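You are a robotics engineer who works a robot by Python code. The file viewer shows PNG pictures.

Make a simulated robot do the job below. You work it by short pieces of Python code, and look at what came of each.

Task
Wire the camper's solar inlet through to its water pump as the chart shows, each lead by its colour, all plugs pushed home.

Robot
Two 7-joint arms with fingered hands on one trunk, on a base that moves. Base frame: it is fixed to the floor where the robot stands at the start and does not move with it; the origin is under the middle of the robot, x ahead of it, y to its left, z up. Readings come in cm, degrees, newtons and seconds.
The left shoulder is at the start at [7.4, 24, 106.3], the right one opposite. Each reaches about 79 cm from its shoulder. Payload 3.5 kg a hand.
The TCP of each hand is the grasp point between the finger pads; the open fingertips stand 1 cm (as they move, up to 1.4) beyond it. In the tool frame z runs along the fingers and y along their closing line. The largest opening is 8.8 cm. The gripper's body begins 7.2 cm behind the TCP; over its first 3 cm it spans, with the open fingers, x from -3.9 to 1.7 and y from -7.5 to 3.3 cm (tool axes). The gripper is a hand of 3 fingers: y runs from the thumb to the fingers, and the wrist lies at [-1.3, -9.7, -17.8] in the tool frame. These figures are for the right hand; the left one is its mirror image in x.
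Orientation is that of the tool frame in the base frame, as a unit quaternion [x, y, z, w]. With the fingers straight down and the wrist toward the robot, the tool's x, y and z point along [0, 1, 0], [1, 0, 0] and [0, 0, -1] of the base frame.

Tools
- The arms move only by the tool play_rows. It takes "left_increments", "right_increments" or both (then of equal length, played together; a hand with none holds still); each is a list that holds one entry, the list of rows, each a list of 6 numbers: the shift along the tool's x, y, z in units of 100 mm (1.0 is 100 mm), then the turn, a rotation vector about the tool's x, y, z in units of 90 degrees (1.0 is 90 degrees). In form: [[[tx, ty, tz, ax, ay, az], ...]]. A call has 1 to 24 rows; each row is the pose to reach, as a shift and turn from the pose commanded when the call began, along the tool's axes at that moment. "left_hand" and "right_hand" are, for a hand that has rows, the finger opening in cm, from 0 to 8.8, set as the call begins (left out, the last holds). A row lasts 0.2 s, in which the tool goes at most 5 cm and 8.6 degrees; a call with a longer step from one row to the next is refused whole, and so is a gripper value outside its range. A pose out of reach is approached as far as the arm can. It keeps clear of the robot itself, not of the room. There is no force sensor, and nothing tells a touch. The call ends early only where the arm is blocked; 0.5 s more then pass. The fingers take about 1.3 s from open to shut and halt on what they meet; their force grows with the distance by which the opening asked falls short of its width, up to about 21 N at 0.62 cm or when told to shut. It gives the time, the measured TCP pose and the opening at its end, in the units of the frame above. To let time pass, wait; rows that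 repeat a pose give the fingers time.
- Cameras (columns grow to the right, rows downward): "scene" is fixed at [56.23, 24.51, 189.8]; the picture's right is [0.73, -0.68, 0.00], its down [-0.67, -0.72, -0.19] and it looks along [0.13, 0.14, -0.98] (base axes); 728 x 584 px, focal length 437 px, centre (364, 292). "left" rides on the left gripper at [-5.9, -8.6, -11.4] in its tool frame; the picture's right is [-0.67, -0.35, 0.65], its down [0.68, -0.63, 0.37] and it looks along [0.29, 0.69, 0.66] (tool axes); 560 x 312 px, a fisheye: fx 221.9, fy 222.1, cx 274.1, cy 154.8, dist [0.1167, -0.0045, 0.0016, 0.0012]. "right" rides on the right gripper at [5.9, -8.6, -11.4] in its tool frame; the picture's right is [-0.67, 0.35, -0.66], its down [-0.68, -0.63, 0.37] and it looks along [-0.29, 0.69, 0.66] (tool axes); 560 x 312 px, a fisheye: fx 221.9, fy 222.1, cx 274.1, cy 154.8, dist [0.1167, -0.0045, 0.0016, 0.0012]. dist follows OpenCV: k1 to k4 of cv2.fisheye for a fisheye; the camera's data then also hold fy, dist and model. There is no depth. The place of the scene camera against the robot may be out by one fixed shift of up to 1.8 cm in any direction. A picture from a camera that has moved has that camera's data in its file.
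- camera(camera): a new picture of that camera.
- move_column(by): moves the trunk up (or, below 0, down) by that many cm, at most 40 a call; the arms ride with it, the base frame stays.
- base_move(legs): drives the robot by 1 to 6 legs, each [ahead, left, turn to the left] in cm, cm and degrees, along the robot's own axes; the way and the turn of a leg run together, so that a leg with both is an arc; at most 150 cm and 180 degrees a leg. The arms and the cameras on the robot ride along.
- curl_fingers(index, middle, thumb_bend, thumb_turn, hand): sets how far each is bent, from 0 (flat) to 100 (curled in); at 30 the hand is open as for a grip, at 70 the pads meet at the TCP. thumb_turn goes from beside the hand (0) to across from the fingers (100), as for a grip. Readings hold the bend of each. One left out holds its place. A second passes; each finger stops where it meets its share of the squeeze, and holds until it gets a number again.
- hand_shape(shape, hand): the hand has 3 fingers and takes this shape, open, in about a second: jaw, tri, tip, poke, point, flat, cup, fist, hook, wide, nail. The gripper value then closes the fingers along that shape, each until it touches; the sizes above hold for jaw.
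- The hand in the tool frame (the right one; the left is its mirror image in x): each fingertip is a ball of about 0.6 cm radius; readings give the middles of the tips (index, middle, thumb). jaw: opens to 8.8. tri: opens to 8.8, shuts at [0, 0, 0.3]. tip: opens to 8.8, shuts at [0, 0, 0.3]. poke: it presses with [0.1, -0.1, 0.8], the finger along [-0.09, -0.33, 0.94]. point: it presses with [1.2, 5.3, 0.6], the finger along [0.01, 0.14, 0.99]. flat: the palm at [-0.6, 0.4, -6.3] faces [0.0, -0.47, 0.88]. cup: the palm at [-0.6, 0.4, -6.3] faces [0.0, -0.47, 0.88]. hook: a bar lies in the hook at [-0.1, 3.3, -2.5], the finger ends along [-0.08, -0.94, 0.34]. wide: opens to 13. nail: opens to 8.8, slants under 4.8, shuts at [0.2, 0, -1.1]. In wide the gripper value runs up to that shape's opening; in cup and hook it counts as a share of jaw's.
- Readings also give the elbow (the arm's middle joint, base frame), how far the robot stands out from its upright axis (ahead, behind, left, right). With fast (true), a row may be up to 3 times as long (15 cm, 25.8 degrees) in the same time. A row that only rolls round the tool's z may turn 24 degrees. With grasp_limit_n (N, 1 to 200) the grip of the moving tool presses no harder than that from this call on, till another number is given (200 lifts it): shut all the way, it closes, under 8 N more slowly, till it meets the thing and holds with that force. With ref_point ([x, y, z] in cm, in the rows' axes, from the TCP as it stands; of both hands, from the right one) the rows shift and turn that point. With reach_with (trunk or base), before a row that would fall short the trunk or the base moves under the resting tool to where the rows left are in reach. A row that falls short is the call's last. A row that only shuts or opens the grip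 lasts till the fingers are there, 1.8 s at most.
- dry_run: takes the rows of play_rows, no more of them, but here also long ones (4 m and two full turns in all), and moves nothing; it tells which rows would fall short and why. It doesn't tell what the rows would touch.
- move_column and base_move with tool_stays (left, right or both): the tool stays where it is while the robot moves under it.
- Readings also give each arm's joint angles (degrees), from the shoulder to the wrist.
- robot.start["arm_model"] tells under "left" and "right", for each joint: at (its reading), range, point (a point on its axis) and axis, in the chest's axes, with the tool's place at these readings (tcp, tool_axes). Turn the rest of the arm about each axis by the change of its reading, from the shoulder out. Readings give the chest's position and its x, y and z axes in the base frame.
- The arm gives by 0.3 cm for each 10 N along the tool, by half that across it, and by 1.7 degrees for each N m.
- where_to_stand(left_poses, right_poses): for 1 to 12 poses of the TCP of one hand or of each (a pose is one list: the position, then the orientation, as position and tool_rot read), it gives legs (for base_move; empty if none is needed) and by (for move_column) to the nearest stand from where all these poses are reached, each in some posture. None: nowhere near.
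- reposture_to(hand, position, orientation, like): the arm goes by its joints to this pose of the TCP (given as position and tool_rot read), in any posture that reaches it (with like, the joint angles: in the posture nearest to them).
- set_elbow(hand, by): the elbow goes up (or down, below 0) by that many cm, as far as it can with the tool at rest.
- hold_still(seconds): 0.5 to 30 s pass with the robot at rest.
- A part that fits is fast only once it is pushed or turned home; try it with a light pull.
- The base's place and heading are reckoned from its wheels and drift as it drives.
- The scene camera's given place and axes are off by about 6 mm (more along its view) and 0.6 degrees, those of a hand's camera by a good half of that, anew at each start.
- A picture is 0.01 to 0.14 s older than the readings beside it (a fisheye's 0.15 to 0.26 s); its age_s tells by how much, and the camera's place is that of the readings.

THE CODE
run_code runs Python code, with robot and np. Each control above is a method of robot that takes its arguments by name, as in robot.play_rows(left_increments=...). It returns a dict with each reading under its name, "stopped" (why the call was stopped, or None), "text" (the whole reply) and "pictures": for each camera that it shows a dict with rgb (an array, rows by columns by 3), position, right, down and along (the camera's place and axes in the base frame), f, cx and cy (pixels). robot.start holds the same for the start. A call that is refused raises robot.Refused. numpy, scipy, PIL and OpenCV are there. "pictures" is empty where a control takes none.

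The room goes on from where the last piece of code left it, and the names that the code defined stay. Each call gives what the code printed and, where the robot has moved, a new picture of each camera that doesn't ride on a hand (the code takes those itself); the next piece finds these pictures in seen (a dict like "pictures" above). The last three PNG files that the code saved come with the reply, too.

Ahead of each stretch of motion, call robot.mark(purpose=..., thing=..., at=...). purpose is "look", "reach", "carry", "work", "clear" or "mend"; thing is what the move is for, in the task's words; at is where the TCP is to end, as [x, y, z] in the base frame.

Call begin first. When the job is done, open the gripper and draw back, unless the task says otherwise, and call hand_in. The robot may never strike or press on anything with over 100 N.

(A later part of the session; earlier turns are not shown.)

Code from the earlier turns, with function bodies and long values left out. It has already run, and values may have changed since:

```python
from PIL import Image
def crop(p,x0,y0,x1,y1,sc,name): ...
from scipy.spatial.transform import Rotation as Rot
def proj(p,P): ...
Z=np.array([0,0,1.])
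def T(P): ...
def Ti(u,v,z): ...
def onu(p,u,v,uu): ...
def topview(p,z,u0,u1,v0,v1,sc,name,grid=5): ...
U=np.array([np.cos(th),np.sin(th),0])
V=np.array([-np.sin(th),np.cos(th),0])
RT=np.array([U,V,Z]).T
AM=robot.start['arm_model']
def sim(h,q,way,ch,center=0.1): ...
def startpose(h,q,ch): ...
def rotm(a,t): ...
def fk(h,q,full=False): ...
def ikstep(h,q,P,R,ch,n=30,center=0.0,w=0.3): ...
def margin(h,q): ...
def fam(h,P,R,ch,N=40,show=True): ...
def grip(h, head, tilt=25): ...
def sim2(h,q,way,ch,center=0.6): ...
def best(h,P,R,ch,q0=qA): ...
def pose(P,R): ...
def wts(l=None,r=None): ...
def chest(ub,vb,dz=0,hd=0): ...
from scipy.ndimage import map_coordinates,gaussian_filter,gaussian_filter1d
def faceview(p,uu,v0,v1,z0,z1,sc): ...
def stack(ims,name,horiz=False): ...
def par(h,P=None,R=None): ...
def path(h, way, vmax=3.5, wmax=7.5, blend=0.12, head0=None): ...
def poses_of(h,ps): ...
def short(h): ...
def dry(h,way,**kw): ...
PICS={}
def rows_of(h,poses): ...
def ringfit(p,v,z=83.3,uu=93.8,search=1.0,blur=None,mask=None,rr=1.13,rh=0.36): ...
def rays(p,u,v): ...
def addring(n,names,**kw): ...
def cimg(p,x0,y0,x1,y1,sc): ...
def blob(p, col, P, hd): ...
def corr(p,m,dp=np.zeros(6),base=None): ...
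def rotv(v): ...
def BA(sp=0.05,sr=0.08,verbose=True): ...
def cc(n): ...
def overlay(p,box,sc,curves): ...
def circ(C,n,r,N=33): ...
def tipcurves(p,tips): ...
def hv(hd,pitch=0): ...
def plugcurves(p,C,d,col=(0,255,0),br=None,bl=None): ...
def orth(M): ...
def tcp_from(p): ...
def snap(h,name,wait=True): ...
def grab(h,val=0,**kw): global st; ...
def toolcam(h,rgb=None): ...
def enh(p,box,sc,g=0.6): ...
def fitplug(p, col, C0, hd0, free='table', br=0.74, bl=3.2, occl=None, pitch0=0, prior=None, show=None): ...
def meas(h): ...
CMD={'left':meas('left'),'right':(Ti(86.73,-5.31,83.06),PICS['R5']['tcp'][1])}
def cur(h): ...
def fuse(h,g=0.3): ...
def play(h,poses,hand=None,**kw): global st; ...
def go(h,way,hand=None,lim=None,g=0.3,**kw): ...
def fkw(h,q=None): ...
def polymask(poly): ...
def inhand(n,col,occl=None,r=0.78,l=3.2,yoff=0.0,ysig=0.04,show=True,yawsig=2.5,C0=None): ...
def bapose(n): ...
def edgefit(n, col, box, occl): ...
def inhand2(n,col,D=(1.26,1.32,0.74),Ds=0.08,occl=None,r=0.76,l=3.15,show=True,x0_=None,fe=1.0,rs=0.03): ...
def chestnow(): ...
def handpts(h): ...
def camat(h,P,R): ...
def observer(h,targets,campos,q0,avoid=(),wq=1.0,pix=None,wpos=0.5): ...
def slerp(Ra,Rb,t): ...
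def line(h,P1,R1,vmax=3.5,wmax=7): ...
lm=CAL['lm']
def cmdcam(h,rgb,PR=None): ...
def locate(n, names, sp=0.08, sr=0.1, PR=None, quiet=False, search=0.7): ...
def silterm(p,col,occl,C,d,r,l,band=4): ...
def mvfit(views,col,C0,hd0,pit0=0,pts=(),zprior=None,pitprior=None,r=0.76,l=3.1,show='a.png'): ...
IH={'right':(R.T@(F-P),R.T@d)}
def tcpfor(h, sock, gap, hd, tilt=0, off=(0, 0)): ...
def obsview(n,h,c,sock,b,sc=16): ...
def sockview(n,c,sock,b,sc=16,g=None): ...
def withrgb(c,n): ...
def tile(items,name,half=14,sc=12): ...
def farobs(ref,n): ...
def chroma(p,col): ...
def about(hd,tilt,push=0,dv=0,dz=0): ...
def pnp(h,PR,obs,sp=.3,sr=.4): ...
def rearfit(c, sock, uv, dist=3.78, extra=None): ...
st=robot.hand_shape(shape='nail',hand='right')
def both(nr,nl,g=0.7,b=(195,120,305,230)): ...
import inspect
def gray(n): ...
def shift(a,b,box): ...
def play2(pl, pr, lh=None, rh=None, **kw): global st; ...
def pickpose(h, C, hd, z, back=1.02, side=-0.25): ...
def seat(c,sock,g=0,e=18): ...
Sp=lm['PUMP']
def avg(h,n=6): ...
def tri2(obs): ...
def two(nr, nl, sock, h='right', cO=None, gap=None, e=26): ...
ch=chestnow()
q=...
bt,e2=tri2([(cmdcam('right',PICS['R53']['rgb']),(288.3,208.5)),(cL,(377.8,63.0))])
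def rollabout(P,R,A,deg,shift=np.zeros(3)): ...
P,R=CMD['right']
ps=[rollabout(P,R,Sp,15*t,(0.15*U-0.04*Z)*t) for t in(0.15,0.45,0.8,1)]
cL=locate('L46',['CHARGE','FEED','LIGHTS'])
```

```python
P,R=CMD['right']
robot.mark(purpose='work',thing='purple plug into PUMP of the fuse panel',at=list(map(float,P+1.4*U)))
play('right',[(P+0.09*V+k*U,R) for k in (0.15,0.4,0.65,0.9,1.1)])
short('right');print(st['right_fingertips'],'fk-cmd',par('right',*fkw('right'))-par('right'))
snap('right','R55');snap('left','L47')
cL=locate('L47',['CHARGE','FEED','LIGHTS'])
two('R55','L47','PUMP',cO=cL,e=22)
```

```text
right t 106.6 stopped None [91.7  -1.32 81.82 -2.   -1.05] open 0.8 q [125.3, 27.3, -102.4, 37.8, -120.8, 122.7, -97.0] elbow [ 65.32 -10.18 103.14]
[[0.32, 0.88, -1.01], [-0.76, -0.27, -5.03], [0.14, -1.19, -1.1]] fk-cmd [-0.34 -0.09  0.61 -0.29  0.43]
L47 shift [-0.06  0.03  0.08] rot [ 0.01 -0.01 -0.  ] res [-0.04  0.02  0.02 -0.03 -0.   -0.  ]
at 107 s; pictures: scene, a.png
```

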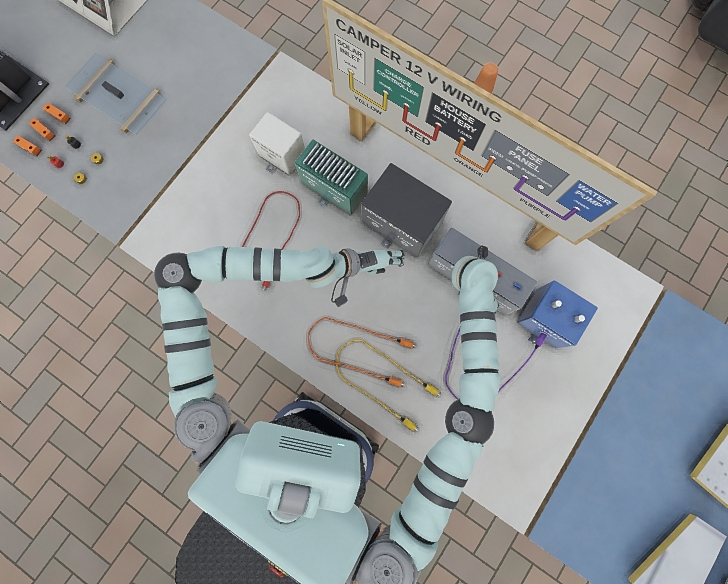

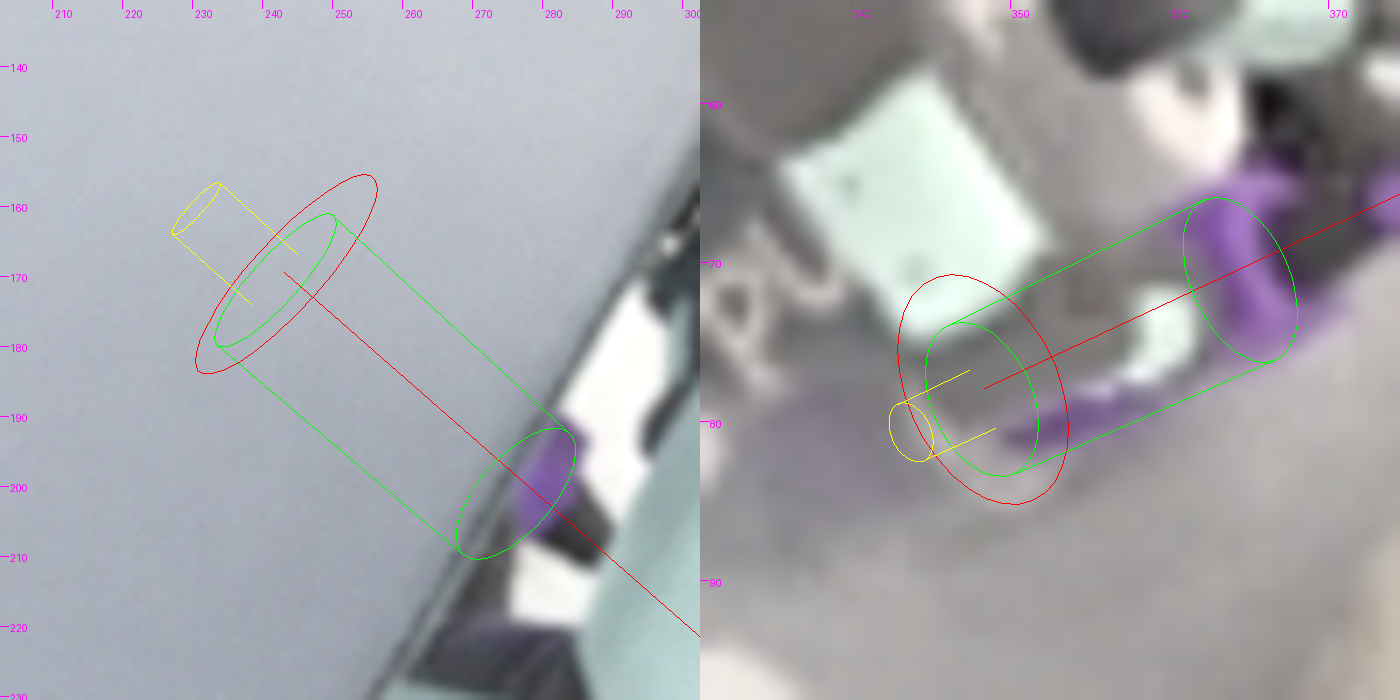

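```python
P,R=CMD['right']
play('right',[(P+k*(U-0.2*Z),R) for k in (0.2,0.45,0.65)])
short('right');print(st['right_fingertips'],'fk-cmd',par('right',*fkw('right'))-par('right'));fuse('right',0)
snap('right','R56');snap('left','L48')
cL=locate('L48',['CHARGE','FEED','LIGHTS'])
two('R56','L48','PUMP',cO=cL,e=22,gap=0)
```

```text
right t 107.7 stopped None [92.35 -1.32 81.69 -2.   -1.05] open 0.75 q [124.7, 24.8, -103.1, 32.5, -120.7, 123.0, -100.0] elbow [ 65.33  -9.34 102.21]
[[0.32, 0.88, -1.01], [-0.76, -0.27, -5.03], [0.03, -1.27, -1.2]] fk-cmd [-0.63  0.05  0.54 -0.31  0.38]
   meas-cmd [-0.32  0.1   0.25] rot [-0.04 -0.19 -0.09]
L48 shift [-0.11 -0.    0.01] rot [-0.03 -0.   -0.01] res [-0.01  0.03  0.04 -0.01 -0.01 -0.04]
at 108 s; pictures: scene, a.png
```

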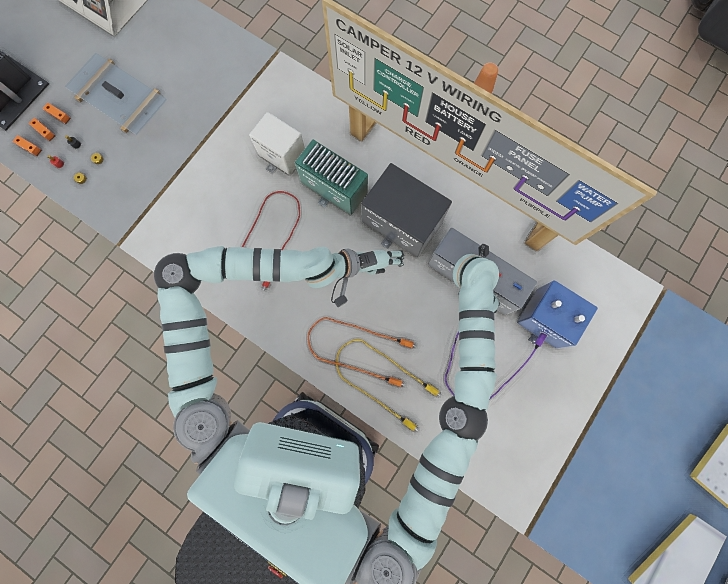

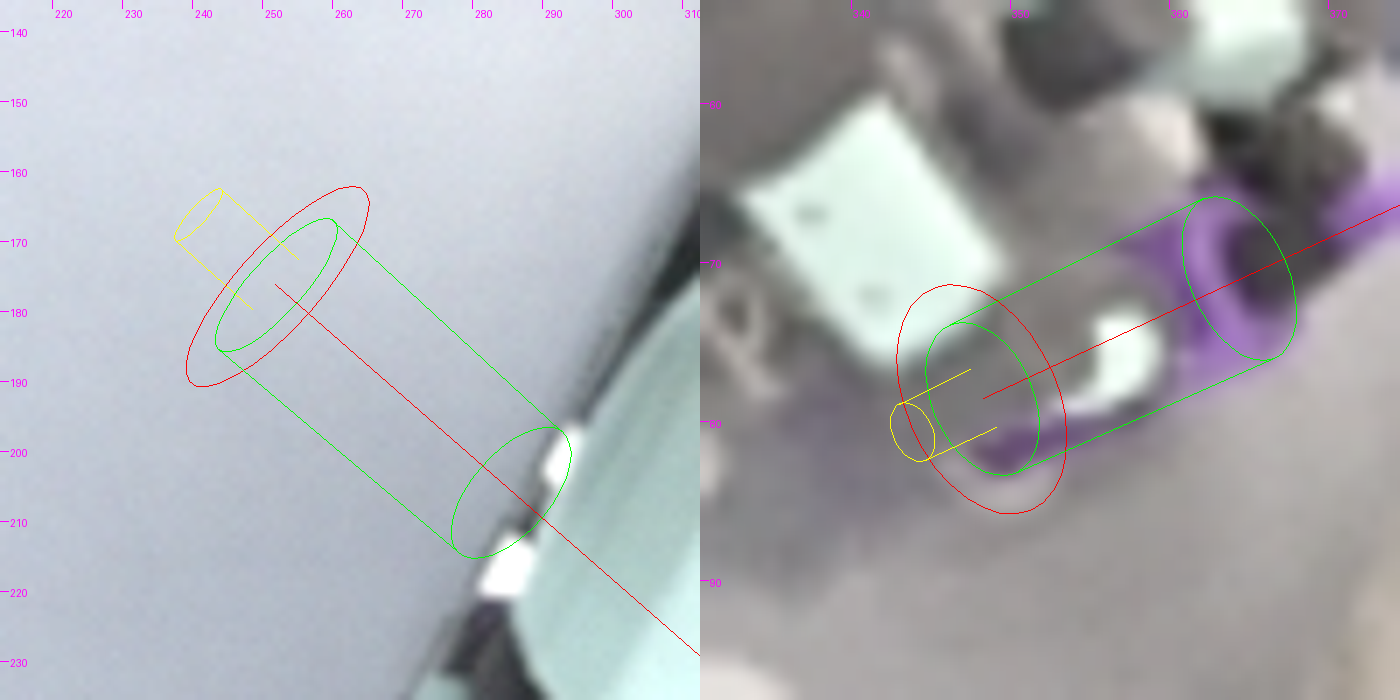

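```python
P,R=CMD['right']
play('right',[(P+0.2*U,R)]);print(st['right_fingertips'],'fk-cmd',par('right',*fkw('right'))-par('right'));fuse('right',0)
snap('left','L49')
robot.mark(purpose='work',thing='light pull on the purple plug in PUMP',at=list(map(float,P-0.6*U)))
play('right',[(P+k*U+0.1*Z,R) for k in (-0.15,-0.45,-0.6)]);print(st['right_fingertips'],'fk-cmd',par('right',*fkw('right'))-par('right'));fuse('right',0)
snap('right','R57');snap('left','L50')
def seatrow(ns,sock,refs,e=17):
    ims=[]
    for n in ns:
        c=locate(n,refs,quiet=True,sp=0.12);S_=lm[sock];q=proj(c,S_-1.8*U).astype(int);b=(q[0]-e,q[1]-e,q[0]+e,q[1]+e)
        ims.append(overlay(enh(c,b,1,.85),b,1400/len(ns)/2/e,[(np.array([S_-5*U,S_]),(255,0,0)),(circ(S_,U,1.11),(255,0,0))]+plugcurves(c,S_-1.53*U,U,br=.75,bl=3.06)[:4]))
    stack(ims,'a.png',True)
seatrow(['L48','L49','L50'],'PUMP',['CHARGE','FEED','LIGHTS'])
```

```text
[[0.18, 0.85, -1.07], [-0.76, -0.27, -5.03], [-0.22, -1.12, -1.13]] fk-cmd [-0.63  0.13  0.57 -0.39  0.4 ]
   meas-cmd [-0.31  0.13  0.2 ] rot [ 0.08 -0.19 -0.18]
[[0.4, 0.86, -0.98], [-0.76, -0.27, -5.03], [0.15, -1.2, -1.25]] fk-cmd [-0.11  0.    0.55 -0.1   0.46]
   meas-cmd [0.2  0.05 0.15] rot [-0.18 -0.19  0.14]
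at 109 s; pictures: scene, a.png
```

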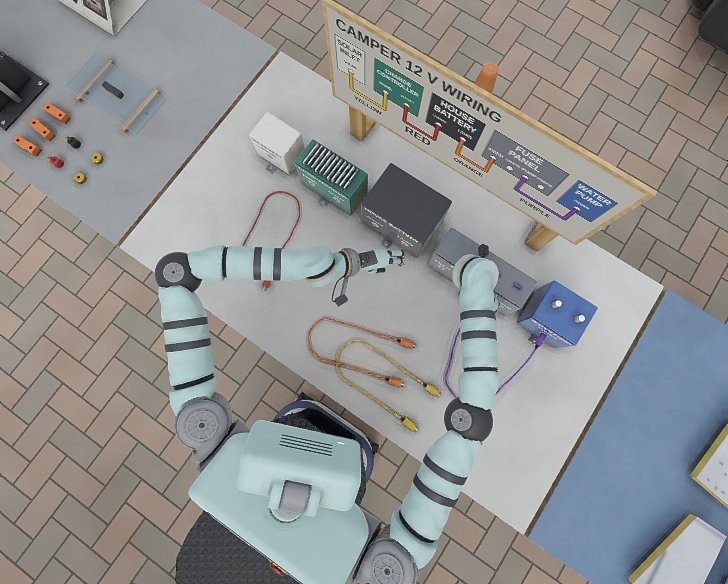

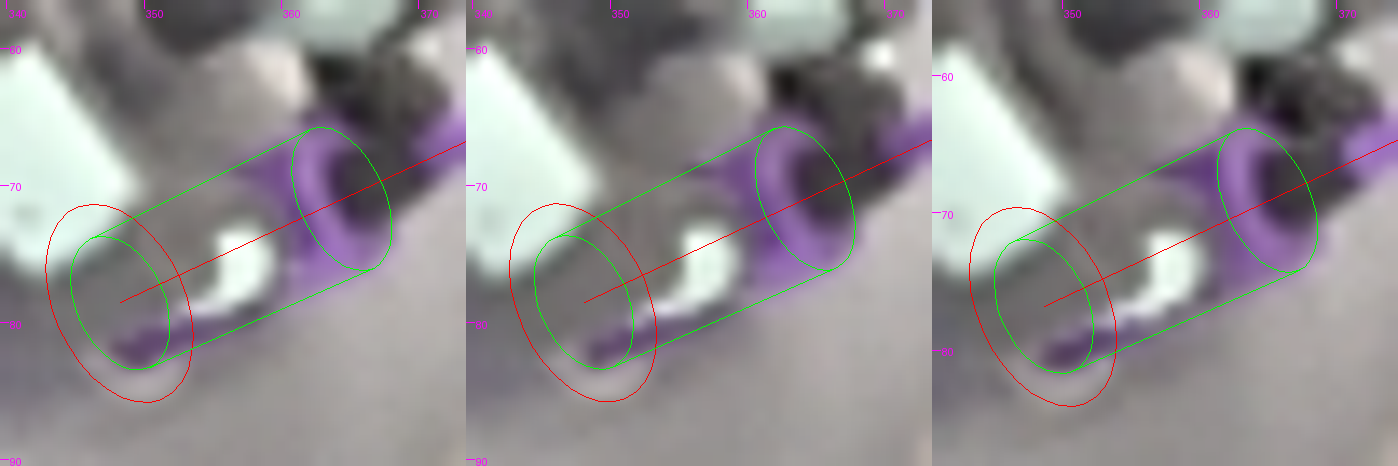

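```python
print(st['text'])
print([k for k in st])
```

```text
time: 109.0
left_position: [80.02, 39.87, 85.62]
left_tool_rot: [0.818, 0.53, 0.095, 0.205]
left_opening: 3.37
left_shape: jaw
left_bend: [54.0, 55.0, 55.0, 100.0]
left_fingertips: [[-0.52, 2.29, 0.48], [0.91, 2.28, 0.33], [-0.01, -2.36, 0.19]]
left_joint angles: [110.6, 74.4, -85.4, 107.6, -127.6, 26.4, -137.9]
left_elbow: [42.86, 65.29, 102.26]
right_position: [89.84, 19.88, 81.99]
right_tool_rot: [0.987, 0.095, -0.019, -0.128]
right_opening: 0.74
right_shape: nail
right_bend: [74.0, 100.0, 50.0, 100.0]
right_fingertips: [[0.4, 0.86, -0.98], [-0.76, -0.27, -5.03], [0.15, -1.2, -1.25]]
right_joint angles: [125.4, 27.0, -102.7, 37.1, -120.7, 122.6, -97.5]
right_elbow: [65.95, 5.14, 102.93]
right joints allow a turn about the tool's z of: [0.0, -120.0]
trunk travel left (down, up): [-6.3, 39.2]
robot x, y, heading: [17.94, 14.15, 14.0]
stands out: [79.7, 26.5, 51.2, 29.5]
chest position: [26.65, 16.41, 96.42]
chest axes: [[0.8922, 0.2182, -0.3955], [-0.2379, 0.9713, -0.0009], [0.3839, 0.0949, 0.9185]]
['stopped', 'text', 'time', 'left_position', 'left_tool_rot', 'left_opening', 'left_shape', 'left_bend', 'left_fingertips', 'left_joint angles', 'left_elbow', 'right_position', 'right_tool_rot', 'right_opening', 'right_shape', 'right_bend', 'right_fingertips', 'right_joint angles', 'right_elbow', "right joints allow a turn about the tool's z of", 'trunk travel left (down, up)', 'robot x, y, heading', 'stands out', 'chest position', 'chest axes', 'pictures']
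at 109 s; pictures: none, as the robot has not moved
```

```python
s0=robot.start;print(s0['stands out'],s0['chest position'],s0['chest axes'],s0['trunk travel left (down, up)'])
print(T(np.array([17.94,14.15,0])))
def gripr(h,hd,roll=0,tilt=0):
    # roll>0 swings the wrist toward the arm's own side
    sg=1 if h=='right' else -1
    return Rot.from_rotvec(sg*np.radians(roll)*hv(hd)).as_matrix()@grip(h,hd,tilt)
IH['left']=(np.array([-2.55,-0.42,-1.17]),np.array([-1,-0.035,-0.01]))
def insp(h,sock,gap,roll,hd=None,tilt=0):
    Ft,dt=IH[h];R=gripr(h,0,roll);d=R@dt;ax=np.cross(d,U);R=Rot.from_rotvec(ax).as_matrix()@R
    return lm[sock]-gap*U-R@(Ft+0.9*dt/np.linalg.norm(dt)),R
def q4pose(P,R): return [*map(float,P),*map(float,Rot.from_matrix(R).as_quat())]
ch=chestnow()
qm=np.array([125,30,-102,45,-121,123,-93.])
print(st['left_joint angles'],AM['left']['range'])
for du in(0,4):
  ch2=(ch[0]+du*U,ch[1])
  for sock in('LOAD','FEED','CHARGE','BATTERY','PANEL','SOLAR'):
    o=[]
    for roll in(0,15,30):
        q,e,el=ikstep('left',qm,*insp('left',sock,-1.9,roll),ch2,60,0.6,0.05);o.append('r%d q4 %.0f q6 %.0f e %.1f'%(roll,q[3],q[5],e))
    print(du,sock,o)
topview(seen['scene'],78.6,30,100,-42,85,10,'b.png')
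```

```text
[52.7, 23.4, 60.2, 41.0] [4.61, 0.06, 106.7] [[0.9696, -0.0003, -0.2446], [0.0, 1.0, -0.0013], [0.2446, 0.0012, 0.9696]] [-15.0, 30.5]
[20.7   9.68  0.  ]
[110.6, 74.4, -85.4, 107.6, -127.6, 26.4, -137.9] [[-66.0, 170.0], [-23.0, 147.0], [-147.0, 147.0], [2.0, 144.0], [-164.0, 164.0], [-164.0, 164.0], [-172.0, 172.0]]
0 LOAD ['r0 q4 13 q6 129 e 1.0', 'r15 q4 19 q6 123 e 0.1', 'r30 q4 34 q6 113 e 0.0']
0 FEED ['r0 q4 12 q6 127 e 4.3', 'r15 q4 12 q6 121 e 2.8', 'r30 q4 13 q6 115 e 1.4']
0 CHARGE ['r0 q4 34 q6 123 e 0.0', 'r15 q4 40 q6 116 e 0.0', 'r30 q4 43 q6 110 e 0.0']
0 BATTERY ['r0 q4 45 q6 114 e 0.0', 'r15 q4 43 q6 111 e 0.0', 'r30 q4 38 q6 110 e 0.0']
0 PANEL ['r0 q4 41 q6 109 e 0.0', 'r15 q4 33 q6 108 e 0.0', 'r30 q4 17 q6 112 e 0.2']
0 SOLAR ['r0 q4 13 q6 96 e 1.0', 'r15 q4 12 q6 98 e 2.3', 'r30 q4 12 q6 101 e 3.9']
4 LOAD ['r0 q4 44 q6 127 e 0.0', 'r15 q4 53 q6 117 e 0.0', 'r30 q4 59 q6 108 e 0.0']
4 FEED ['r0 q4 13 q6 136 e 1.8', 'r15 q4 16 q6 128 e 0.3', 'r30 q4 39 q6 112 e 0.0']
4 CHARGE ['r0 q4 59 q6 121 e 0.0', 'r15 q4 63 q6 114 e 0.0', 'r30 q4 64 q6 107 e 0.0']
4 BATTERY ['r0 q4 65 q6 115 e 0.0', 'r15 q4 64 q6 110 e 0.0', 'r30 q4 61 q6 107 e 0.0']
4 PANEL ['r0 q4 63 q6 110 e 0.0', 'r15 q4 58 q6 107 e 0.0', 'r30 q4 51 q6 107 e 0.0']
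4 SOLAR ['r0 q4 44 q6 99 e 0.0', 'r15 q4 25 q6 102 e 0.0', 'r30 q4 13 q6 107 e 1.4']
at 109 s; pictures: b.png
```

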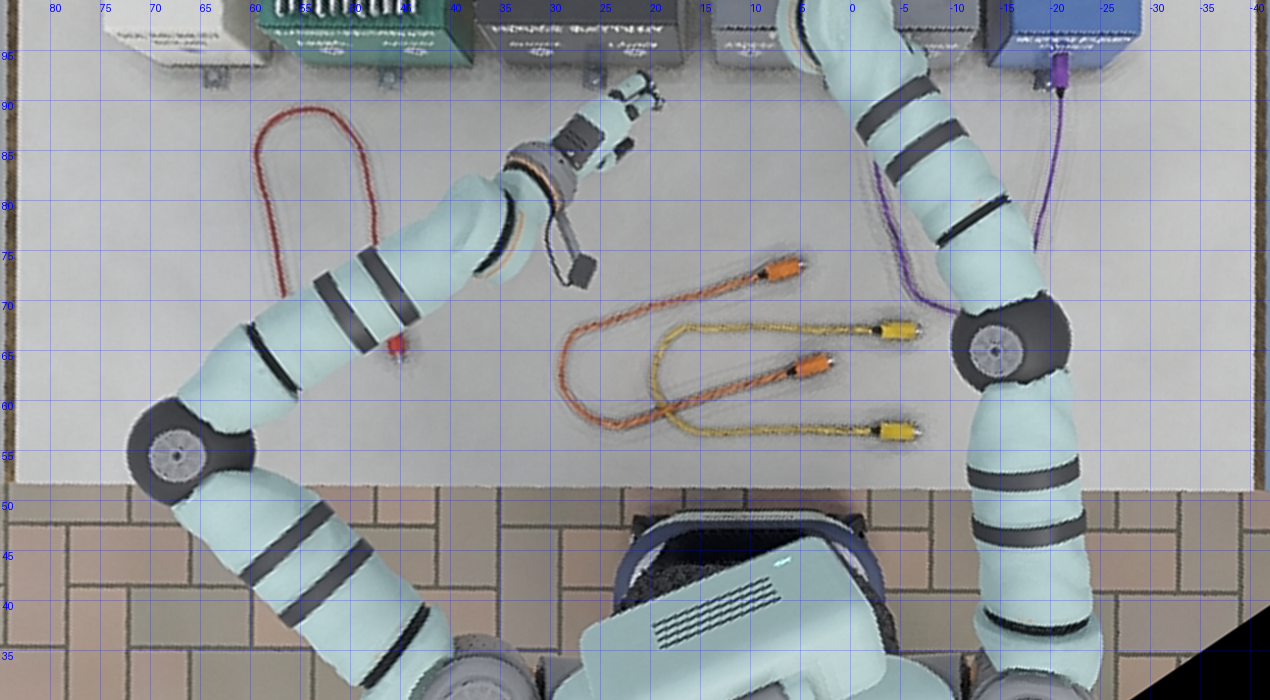

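```python
src=inspect.getsource(observer).replace('wpos=0.5)','wpos=0.5,zmin=83.5,ch=None)').replace('cp,cR=chestnow()','cp,cR=ch or chestnow()').replace('83.5-t[:,2]','zmin-t[:,2]')
exec(src)
ch=chestnow();ch5=(ch[0]+5*U,ch[1])
def hp(h,P,R): return [P+R@p for p in handpts(h)]
av=[]
for P_,R_ in [insp('left','FEED',-1.9,25),insp('left','FEED',5,25),insp('left','LOAD',-1.9,15)]+poses_of('left',[pickpose('left',(74.06,6.79),-73,78),pickpose('left',(74.06,6.79),-73,84),pickpose('left',(64.5,3.9),-73,80),pickpose('left',(70,5),-50,82)]):
    av+=[(p,7.5) for p in hp('left',P_,R_)]
q0=[111,74,-85,108,-127,26,-138];res=[]
for cp_ in [(77,-14,94),(80,-14,95),(76,-10,95),(82,-12,97)]:
    print(cp_);res.append(observer('right',[lm['FEED'],lm['FEED']-8*U,lm['LOAD'],lm['LOAD']-8*U],Ti(*cp_),q0,av,wq=1.0,zmin=86.5,ch=ch5))
```

```text
(77, -14, 94)
cost 3.0
q [  90.   95.  -62.  121. -118.   28. -149.] tcp [ 86.89 -10.03  88.8 ] cam [ 73.35 -12.79  95.37] uv [[176.0, 96.0], [124.0, 79.0], [152.0, 55.0], [107.0, 35.0]] minz 86.4 maxu 89.6 elbow [ 53.05 -40.79 101.53] wrist [ 73.96 -21.17  99.78] 
  axes [[-0.56, 0.83, 0.06], [0.75, 0.47, 0.47], [0.36, 0.31, -0.88]]
(80, -14, 95)
cost 6.4
q [ 103.   96.  -76.  120. -112.   28. -151.] tcp [ 86.73 -10.07  88.63] cam [ 73.69 -12.62  96.23] uv [[179.0, 92.0], [126.0, 79.0], [153.0, 51.0], [108.0, 35.0]] minz 86.4 maxu 89.8 elbow [ 53.33 -40.28 103.26] wrist [ 74.49 -21.03 100.54] 
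  axes [[-0.54, 0.84, 0.11], [0.79, 0.45, 0.41], [0.3, 0.31, -0.9]]
(76, -10, 95)
cost 0.7
q [  58.   76.  -31.  118. -100.   29. -119.] tcp [83.6  -1.67 86.85] cam [ 75.8  -10.43  96.68] uv [[237.0, 148.0], [202.0, 190.0], [189.0, 150.0], [156.0, 183.0]] minz 86.4 maxu 88.8 elbow [ 55.25 -39.7   89.97] wrist [ 75.04 -19.07  92.84] 
  axes [[-0.04, 0.41, 0.91], [1.0, 0.07, 0.01], [-0.06, 0.91, -0.41]]
(82, -12, 97)
cost 1.5
q [  70.   79.  -41.  109.  -75.   40. -131.] tcp [84.08 -2.42 87.73] cam [ 79.99 -11.8   99.1 ] uv [[235.0, 131.0], [208.0, 182.0], [191.0, 134.0], [166.0, 175.0]] minz 86.4 maxu 89.6 elbow [ 56.94 -39.19  93.43] wrist [ 78.6  -20.41  95.36] 
  axes [[0.21, 0.39, 0.9], [0.95, 0.13, -0.28], [-0.23, 0.91, -0.34]]
at 109 s; pictures: none, as the robot has not moved
```

```python
def flow(h,way,vmax=3.2,wmax=7.3,blend=0.1,start=None):
    W=[start or CMD[h]]+list(way)
    ang=lambda A,B:np.degrees(np.linalg.norm(Rot.from_matrix(B@A.T).as_rotvec()))
    seg=np.array([max(np.linalg.norm(b[0]-a[0])/vmax,ang(a[1],b[1])/wmax)+1e-6 for a,b in zip(W[:-1],W[1:])]);s=np.r_[0,np.cumsum(seg)];D=[]
    for t in np.linspace(0,s[-1],401):
        i=min(np.searchsorted(s,t,'right')-1,len(seg)-1);f=(t-s[i])/seg[i];q=Rot.from_matrix(slerp(W[i][1],W[i+1][1],f)).as_quat()
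        if D and q@D[-1][3:]<0:q=-q
        D.append(np.r_[W[i][0]+(W[i+1][0]-W[i][0])*f,q])
    D=np.array(D)
    if len(way)>1:
        sig=min(blend*400,400*min(seg)/s[-1]*0.5);pad=200
        D=gaussian_filter1d(np.vstack([2*D[0]-D[pad:0:-1],D,2*D[-1]-D[-2:-pad-2:-1]]),sig,axis=0)[pad:-pad]
    n=int(np.ceil(s[-1]))+2;vel=np.ones(n);vel[0]=vel[-1]=0.4
    if n>4: vel[1]=vel[-2]=0.8
    out=[]
    for t in np.cumsum(vel)/vel.sum():
        x=np.array([np.interp(t,np.linspace(0,1,401),D[:,k]) for k in range(7)]);out.append((x[:3],Rot.from_quat(x[3:]).as_matrix()))
    return out
def PR(h,u,v,z,hd,roll=0,tilt=0): return Ti(u,v,z),gripr(h,hd,roll,tilt)
def drun(h,ps):
    idx=np.unique(np.linspace(0,len(ps)-1,min(24,len(ps))).round().astype(int));print(h,len(ps),robot.dry_run(**{h+'_increments':rows_of(h,[ps[i] for i in idx])})['text'].split('\n')[0])
def simp(h,ps,ch=None,q=None,every=3):
    q=np.array(st[h+'_joint angles']) if q is None else q;ch=ch or chestnow()
    for i,(P,R) in enumerate(ps):
        q,e,el=ikstep(h,q,P,R,ch,8,0.6)
        if i%every==0 or i==len(ps)-1:
            t=np.array(hp(h,P,R))@RT;print('  ',i,T(P).round(1),q.round(0),'e %.1f'%e,'minz %.1f'%t[:,2].min(),'maxu(z<93) %.1f'%t[t[:,2]<93,0].max() if (t[:,2]<93).any() else '','elbow',T(el).round(0))
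    return q
qo,Po,Ro=res[0];P,R=CMD['right']
pr=[(P,R)]*2+flow('right',[(P+0.8*Z-0.2*U,R),(P+4.2*Z-2.5*U,R),PR('right',83,-5,88,45,15),(Po-5*U,Ro)],blend=0.06)
drun('right',pr);simp('right',pr)
wl=pickpose('left',(74.06,6.79),-73,83.0);print(wl)
pl=flow('left',[PR('left',77,17,87,-100,8),PR('left',wl[0]-5,wl[1],wl[2],-73)],vmax=2.2,wmax=5)
pl=[CMD['left']]*(len(pr)-len(pl))+pl
drun('left',pl);simp('left',pl)
```

```text
right 24 every row is in reach
   0 [91.8 -1.3 81.8] [ 126.   26. -106.   35. -117.  121.  -98.] e 0.0 minz 80.0 maxu(z<93) 93.8 elbow [ 66. -10. 103.]
   3 [89.9 -1.3 85. ] [ 131.   31. -108.   46. -114.  122.  -94.] e 0.0 minz 83.2 maxu(z<93) 92.0 elbow [ 65. -12. 106.]
   6 [86.8 -2.8 86.8] [ 135.   44. -105.   70. -115.  114.  -96.] e 0.0 minz 85.0 maxu(z<93) 89.2 elbow [ 63. -18. 109.]
   9 [83.9 -4.5 87.7] [ 135.   55. -101.   86. -118.  107. -106.] e 0.0 minz 85.9 maxu(z<93) 87.4 elbow [ 61. -23. 110.]
   12 [82.8 -5.8 88.1] [ 134.   65.  -98.  101. -124.   96. -110.] e 0.0 minz 86.7 maxu(z<93) 87.3 elbow [ 59. -28. 110.]
   15 [82.5 -7.1 88.3] [ 131.   75.  -96.  114. -131.   79. -113.] e 0.0 minz 87.2 maxu(z<93) 87.2 elbow [ 56. -33. 109.]
   18 [82.3 -8.3 88.5] [ 125.   86.  -93.  121. -135.   59. -118.] e 0.0 minz 86.8 maxu(z<93) 86.5 elbow [ 53. -37. 107.]
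   21 [82.  -9.5 88.7] [ 116.   95.  -89.  122. -130.   32. -130.] e 0.0 minz 86.5 maxu(z<93) 85.0 elbow [ 49. -40. 105.]
   23 [ 81.9 -10.   88.8] [ 118.   97.  -95.  121. -122.   20. -138.] e 0.0 minz 86.4 maxu(z<93) 84.6 elbow [ 48. -40. 105.]
(np.float64(74.00085705017355), np.float64(7.838523777262982), np.float64(83.0), -73, 0)
left 24 every row is in reach
   0 [86.9 20.4 85.7] [ 114.   74.  -91.  107. -129.   24. -134.] e 0.0 minz 83.4 maxu(z<93) 89.6 elbow [ 57.  53. 103.]
   3 [86.9 20.4 85.7] [ 117.   74.  -94.  107. -130.   22. -130.] e 0.0 minz 83.4 maxu(z<93) 89.6 elbow [ 57.  53. 104.]
   6 [86.9 20.4 85.7] [ 117.   74.  -94.  107. -130.   22. -130.] e 0.0 minz 83.4 maxu(z<93) 89.6 elbow [ 57.  53. 104.]
   9 [84.6 19.6 86. ] [ 124.   72.  -98.  111. -129.   37. -129.] e 0.0 minz 84.1 maxu(z<93) 88.0 elbow [ 57.  52. 106.]
   12 [81.3 18.5 86.4] [ 131.   68.  -99.  113. -123.   55. -129.] e 0.0 minz 85.1 maxu(z<93) 85.7 elbow [ 58.  50. 109.]
   15 [78.  17.1 86.7] [ 134.   62.  -97.  113. -120.   73. -128.] e 0.0 minz 85.5 maxu(z<93) 83.1 elbow [ 59.  47. 110.]
   18 [74.4 14.  85.7] [ 136.   54.  -96.  116. -126.   87. -113.] e 0.0 minz 84.4 maxu(z<93) 79.6 elbow [ 61.  43. 111.]
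   21 [70.5  9.6 83.8] [ 141.   41.  -98.  117. -130.   97.  -91.] e 0.0 minz 82.7 maxu(z<93) 75.5 elbow [ 62.  36. 112.]
   23 [69.   7.8 83. ] [ 143.   35.  -99.  116. -130.  101.  -84.] e 0.0 minz 82.0 maxu(z<93) 73.8 elbow [ 62.  32. 113.]
at 109 s; pictures: scene
```

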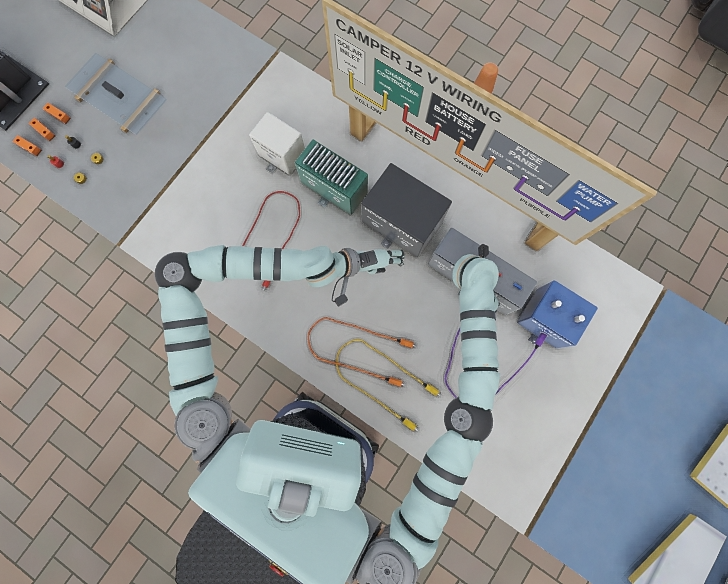

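```python
robot.mark(purpose='reach',thing='far plug of the orange lead',at=list(map(float,Ti(*wl[:3]))))
st=robot.hand_shape(shape='nail',hand='left')
play2(pl,pr,lh=2.7,rh=3.2)
print(st['robot x, y, heading'])
```

```text
left t 117.3 stopped None [ 69.     7.84  83.   -73.     0.  ] open 2.73 q [141.6, 35.8, -95.8, 116.8, -131.9, 104.5, -85.6] elbow [ 61.63  32.84 111.99]
right t 117.3 stopped None [ 81.89 -10.03  88.8  124.17   3.58] open 3.23 q [113.9, 97.4, -88.1, 121.8, -119.2, 23.1, -142.0] elbow [ 47.64 -40.09 104.49]
[17.92, 14.13, 13.9]
at 117 s; pictures: scene
```

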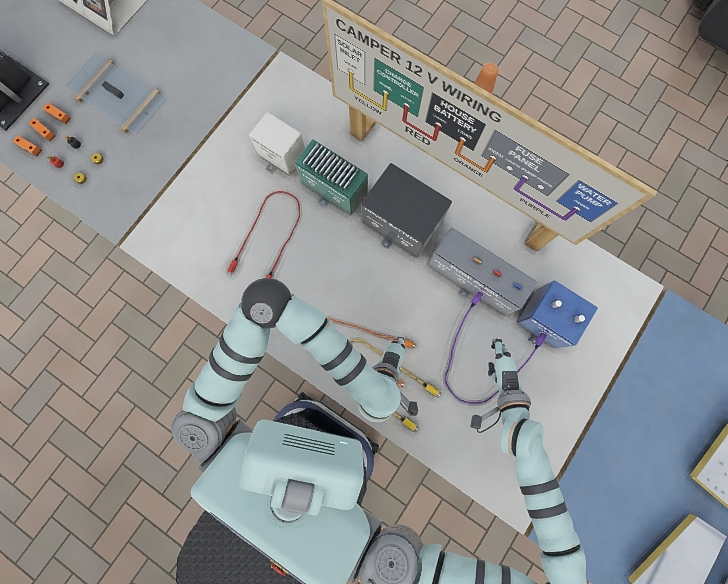

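```python
def basemove(legs):
    global st
    b0=np.array(st['robot x, y, heading']);st=robot.base_move(legs=legs);b1=np.array(st['robot x, y, heading']);print(st['stopped'],b0,b1,T(np.r_[b1[:2],0]))
    Q=Rot.from_euler('z',b1[2]-b0[2],degrees=True).as_matrix()
    for h in CMD: P,R=CMD[h];CMD[h]=(np.r_[b1[:2],0]+Q@(P-np.r_[b0[:2],0]),Q@R)
snap('right','R58');cR0=locate('R58',['CHARGE','LOAD','FEED','LIGHTS'],PR=CMD['right'],sp=.2,sr=.3)
basemove([[5,0,0]])
fuse('left',0.5);fuse('right',0.5);short('left');short('right')
snap('right','R59');snap('left','L51')
stack([Image.fromarray(PICS['R59']['rgb']).resize((1120,624),Image.LANCZOS),Image.fromarray(PICS['L51']['rgb']).resize((1120,624),Image.LANCZOS)],'b.png',False)
```

```text
R58 shift [0.04 0.01 0.03] rot [ 0.13  0.01 -0.13] res [-0.01  0.02  0.04 -0.03 -0.01  0.   -0.01  0.01]
None [17.92 14.13 13.9 ] [23.01 15.5  13.7 ] [25.94  9.84  0.  ]
   meas-cmd [-0.11 -0.07  0.19] rot [-0.36 -0.08  0.16]
   meas-cmd [0.01 0.25 0.12] rot [-0.13 -0.12 -0.04]
left t 118.8 stopped None [ 74.21   7.81  83.1  -73.12   0.19] open 2.73 q [141.6, 35.8, -95.8, 116.9, -131.9, 104.6, -85.6] elbow [ 66.83  32.73 111.78]
right t 118.8 stopped None [ 87.09  -9.95  88.86 123.95   3.49] open 3.23 q [113.7, 97.4, -87.8, 122.0, -120.5, 23.1, -141.1] elbow [ 52.95 -40.39 104.29]
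at 119 s; pictures: scene, b.png
```

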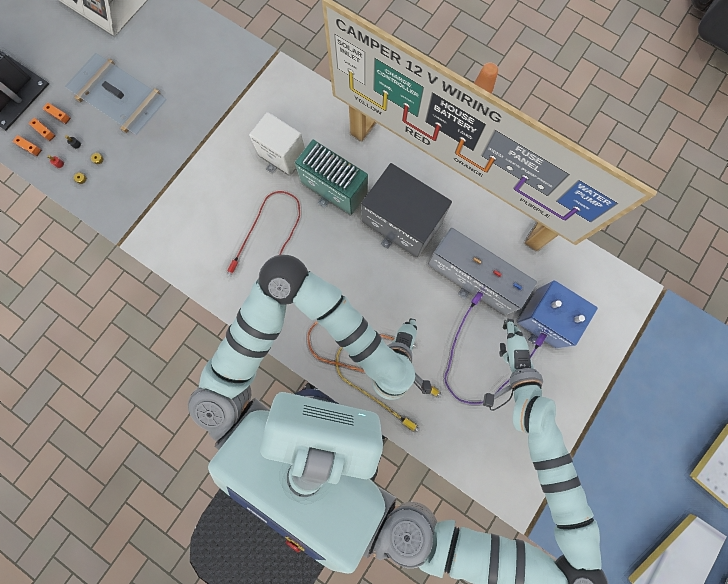

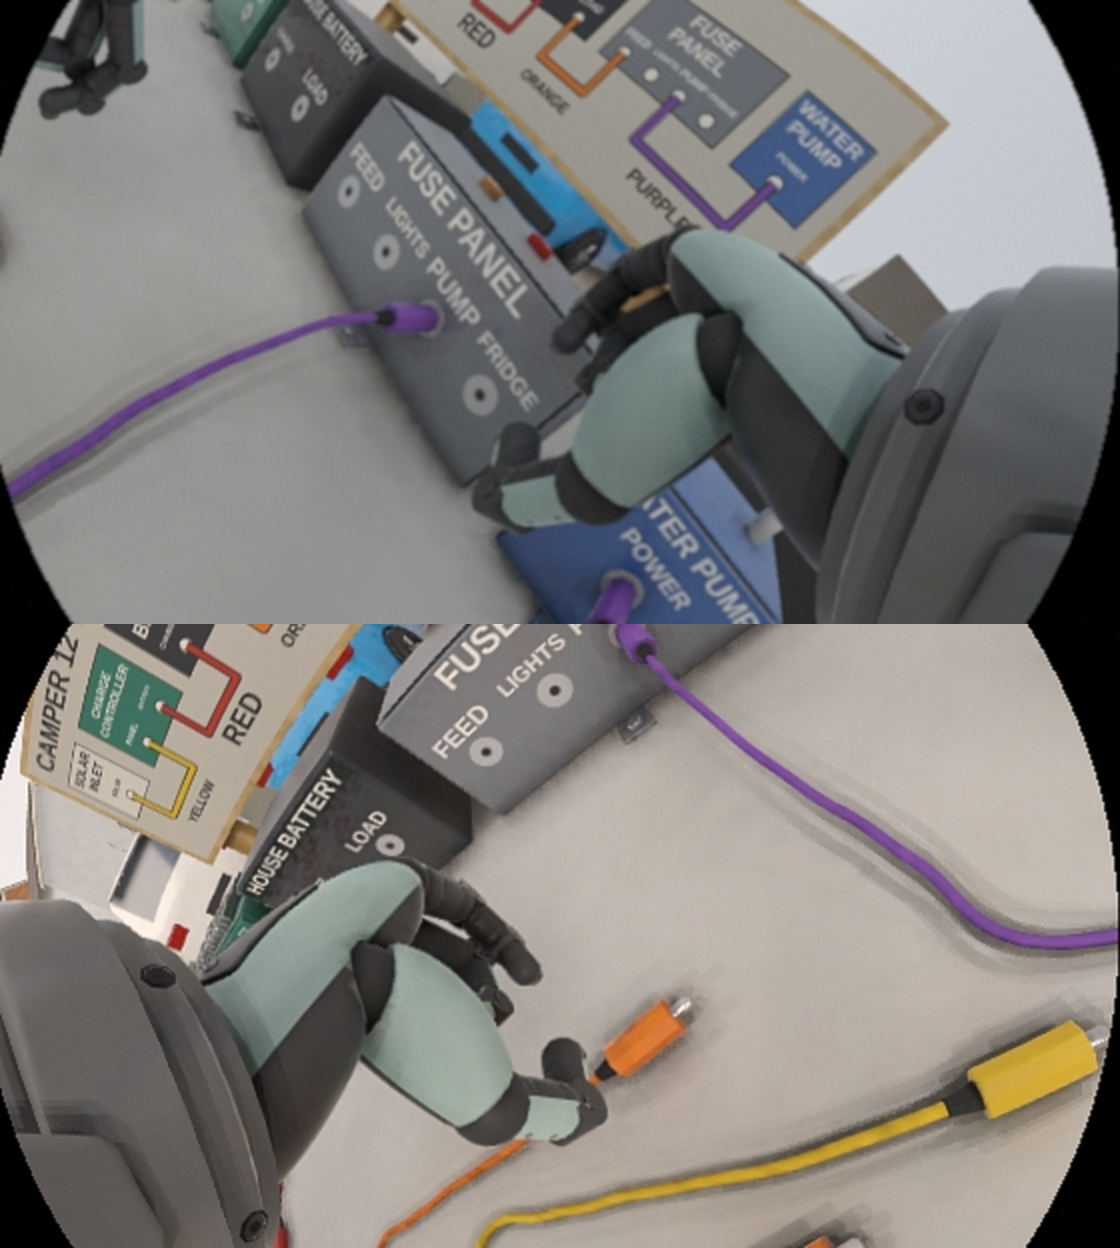

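```python
cR=locate('R59',['CHARGE','LOAD','FEED','LIGHTS','FRIDGE'],PR=CMD['right'],sp=.3,sr=.3)
cL=locate('L51',['LOAD','FEED','LIGHTS'],PR=CMD['left'],sp=.25,sr=.2)
c0=dict(cR0)
stack([seat(cR,'PUMP'),seat(cR0,'PUMP')],'a.png',True)
r=fitplug(cL,'orange',Ti(74.06,6.79,79),-73,br=.76,bl=3.1,show='b.png');print(r)
r=fitplug(cmdcam('left',PICS['L51']['rgb']),'orange',Ti(74.06,6.79,79),-73,br=.76,bl=3.1);print(r)
print(st['left_fingertips'])
```

```text
R59 shift [ 0.19  0.1  -0.1 ] rot [ 0.02 -0.    0.02] res [-0.01 -0.04  0.01  0.03  0.02  0.02 -0.03  0.01  0.   -0.02]
L51 shift [ 0.05 -0.04 -0.13] rot [-0.03  0.02  0.01] res [-0.01  0.01  0.06 -0.02 -0.04  0.01]
(array([73.92,  6.8 , 79.  ]), np.float64(-73.09868686240625), np.float64(0.7932436224201174), np.float64(3.0859012829847834))
(array([73.92,  6.91, 79.  ]), np.float64(-73.12373987369446), np.float64(0.8000121316150602), np.float64(3.1105480216519013))
[[-0.02, 1.97, -1.18], [0.82, -0.35, -3.98], [-0.08, -1.97, -1.24]]
at 119 s; pictures: a.png, b.png
```

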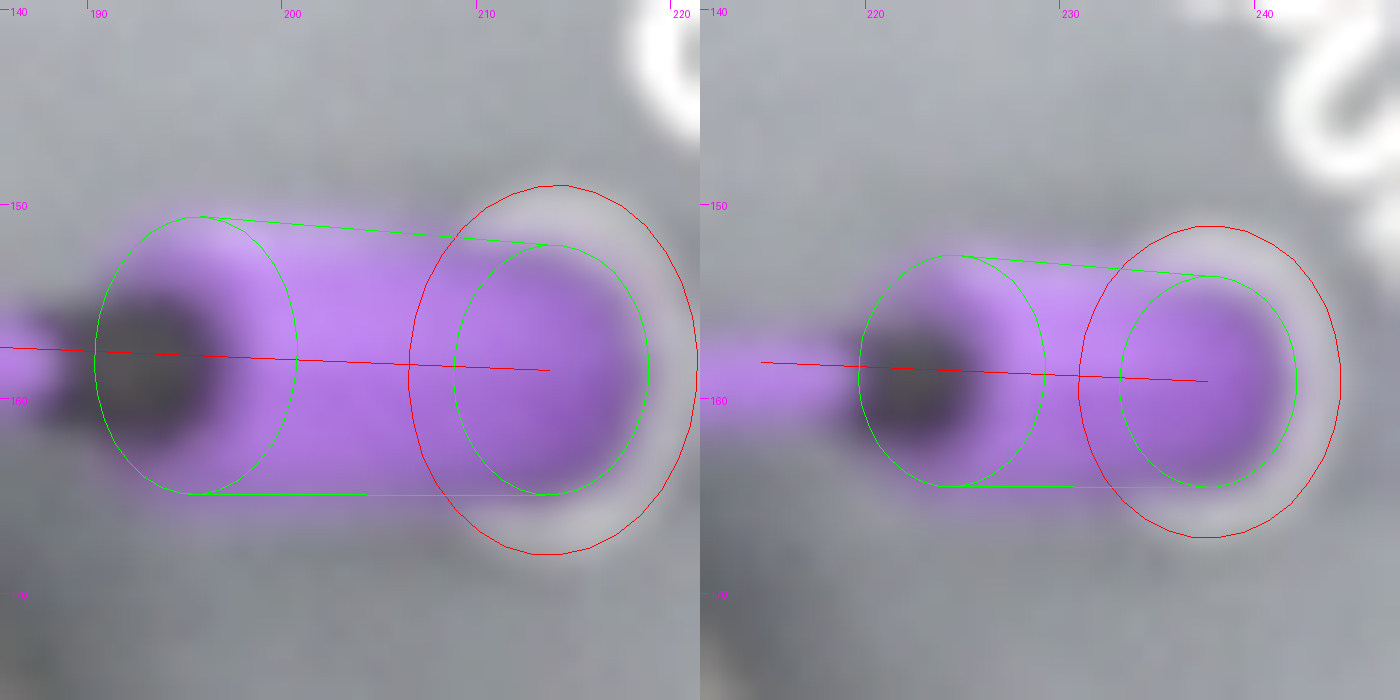

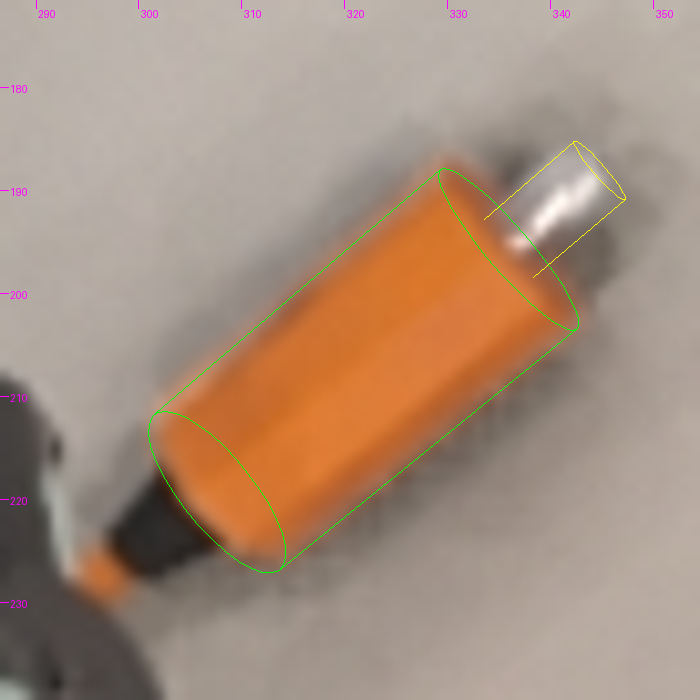

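```python
def pick(h,C,hd,what,zup=79.8,z=77.78,back=1.02):
    w=pickpose(h,C,hd,z,back)
    robot.mark(purpose='reach',thing=what,at=list(map(float,Ti(*w[:3]))))
    play(h,flow(h,[PR(h,w[0],w[1],zup,hd),PR(h,w[0],w[1],z,hd)],vmax=1.5));fuse(h,0)
    grab(h,0,grasp_limit_n=10)
pick('left',(73.94,6.85),-73,'far plug of the orange lead')
snap('left','L52')
crop(PICS['L52'],220,110,380,250,5,'a.png')
```

```text
meas-cmd [0.19 0.02 0.11] rot [-0.26 -0.05  0.02]
left t 122.6 stopped None [ 73.88   7.9   77.78 -73.    -0.  ] open 0.94 q [136.6, 32.3, -99.6, 117.9, -137.5, 102.3, -79.0] elbow [ 68.57  31.71 109.03]
[[-0.2, 0.89, -1.06], [0.78, -0.3, -4.5], [-0.18, -1.3, -1.23]]
at 123 s; pictures: scene, a.png
```

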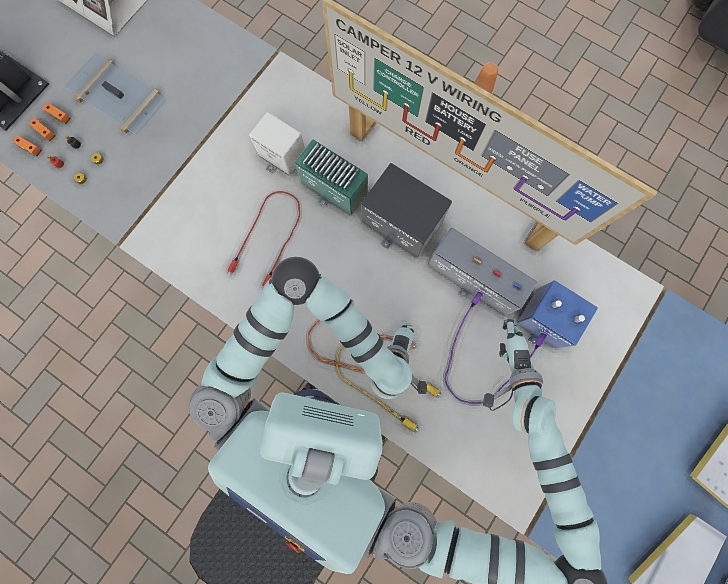

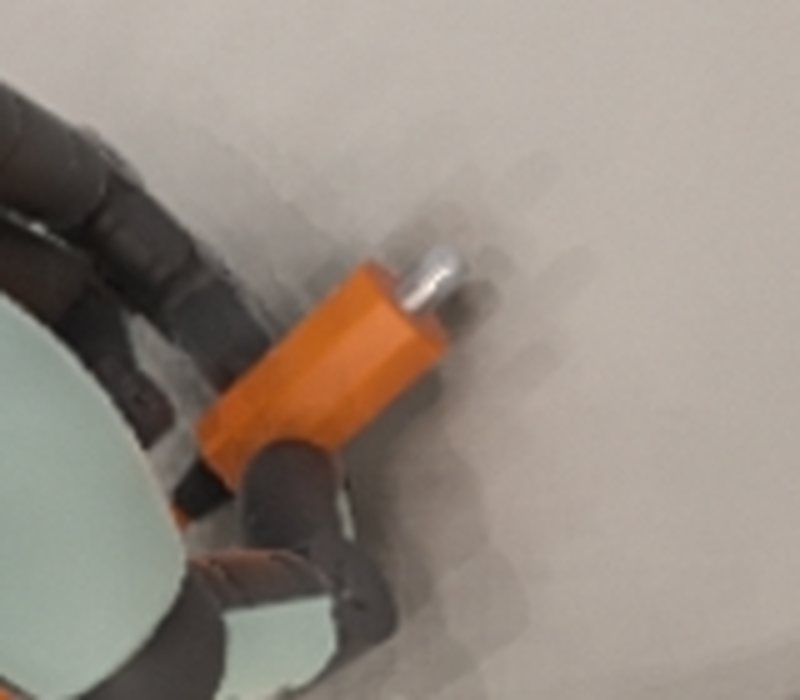

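```python
def carry(h,sock,what,via,roll,gap=3.0,vmax=2.2,wmax=6.5):
    P,R=CMD[h];tg=insp(h,sock,gap,roll)
    robot.mark(purpose='carry',thing=what,at=list(map(float,tg[0])))
    play(h,[(P+k*Z,R) for k in(0.4,1.1,1.9)])
    ps=flow(h,list(via)+[tg],vmax=vmax,wmax=wmax);k=int(np.ceil(len(ps)/24))
    for i,ix in enumerate(np.array_split(np.arange(len(ps)),k)):
        play(h,[ps[j] for j in ix],**(dict(hand=0,grasp_limit_n=200) if i==0 else {}))
        if st['stopped']: print(st['text']);break
    short(h);fuse(h,0.0);print(st[h+'_fingertips'])
def pair(a,b,name='b.png'): stack([Image.fromarray(PICS[n]['rgb']).resize((1120,624),Image.LANCZOS) for n in(a,b)],name,False)
via=[PR('left',76,10.5,82.3,-58,2)]
simp('left',flow('left',via+[insp('left','LOAD',3,15)]))
carry('left','LOAD','orange plug to LOAD of the house battery',via,15)
snap('left','L53');snap('right','R60');pair('L53','R60')
```

```text
0 [74.3  8.4 78.5] [ 140.   33. -103.  117. -133.   99.  -77.] e 0.0 minz 77.5 maxu(z<93) 79.0 elbow [ 68.  31. 110.]
   3 [77.3 11.6 82. ] [ 141.   38. -101.  110. -125.  106.  -78.] e 0.0 minz 80.8 maxu(z<93) 81.3 elbow [ 67.  34. 111.]
   6 [81.1 15.1 82.1] [ 138.   41. -102.  101. -121.  110.  -75.] e 0.0 minz 80.7 maxu(z<93) 84.8 elbow [ 68.  36. 110.]
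   9 [85.  18.6 82. ] [ 134.   43. -103.   89. -116.  113.  -72.] e 0.0 minz 80.3 maxu(z<93) 87.7 elbow [ 68.  37. 109.]
   12 [87.8 21.2 81.9] [ 132.   43. -104.   78. -112.  116.  -71.] e 0.0 minz 80.1 maxu(z<93) 89.9 elbow [ 69.  38. 108.]
left t 126.8 stopped None [87.83 21.19 81.88  1.79 -1.07] open 0.86 q [130.4, 44.1, -100.0, 78.6, -117.2, 119.9, -72.6] elbow [ 68.72  38.79 106.75]
   meas-cmd [ 0.22  0.12 -0.05] rot [-0.13 -0.17  0.05]
[[-0.2, 0.89, -1.06], [0.76, -0.08, -4.93], [-0.31, -1.28, -1.17]]
at 127 s; pictures: scene, b.png
```

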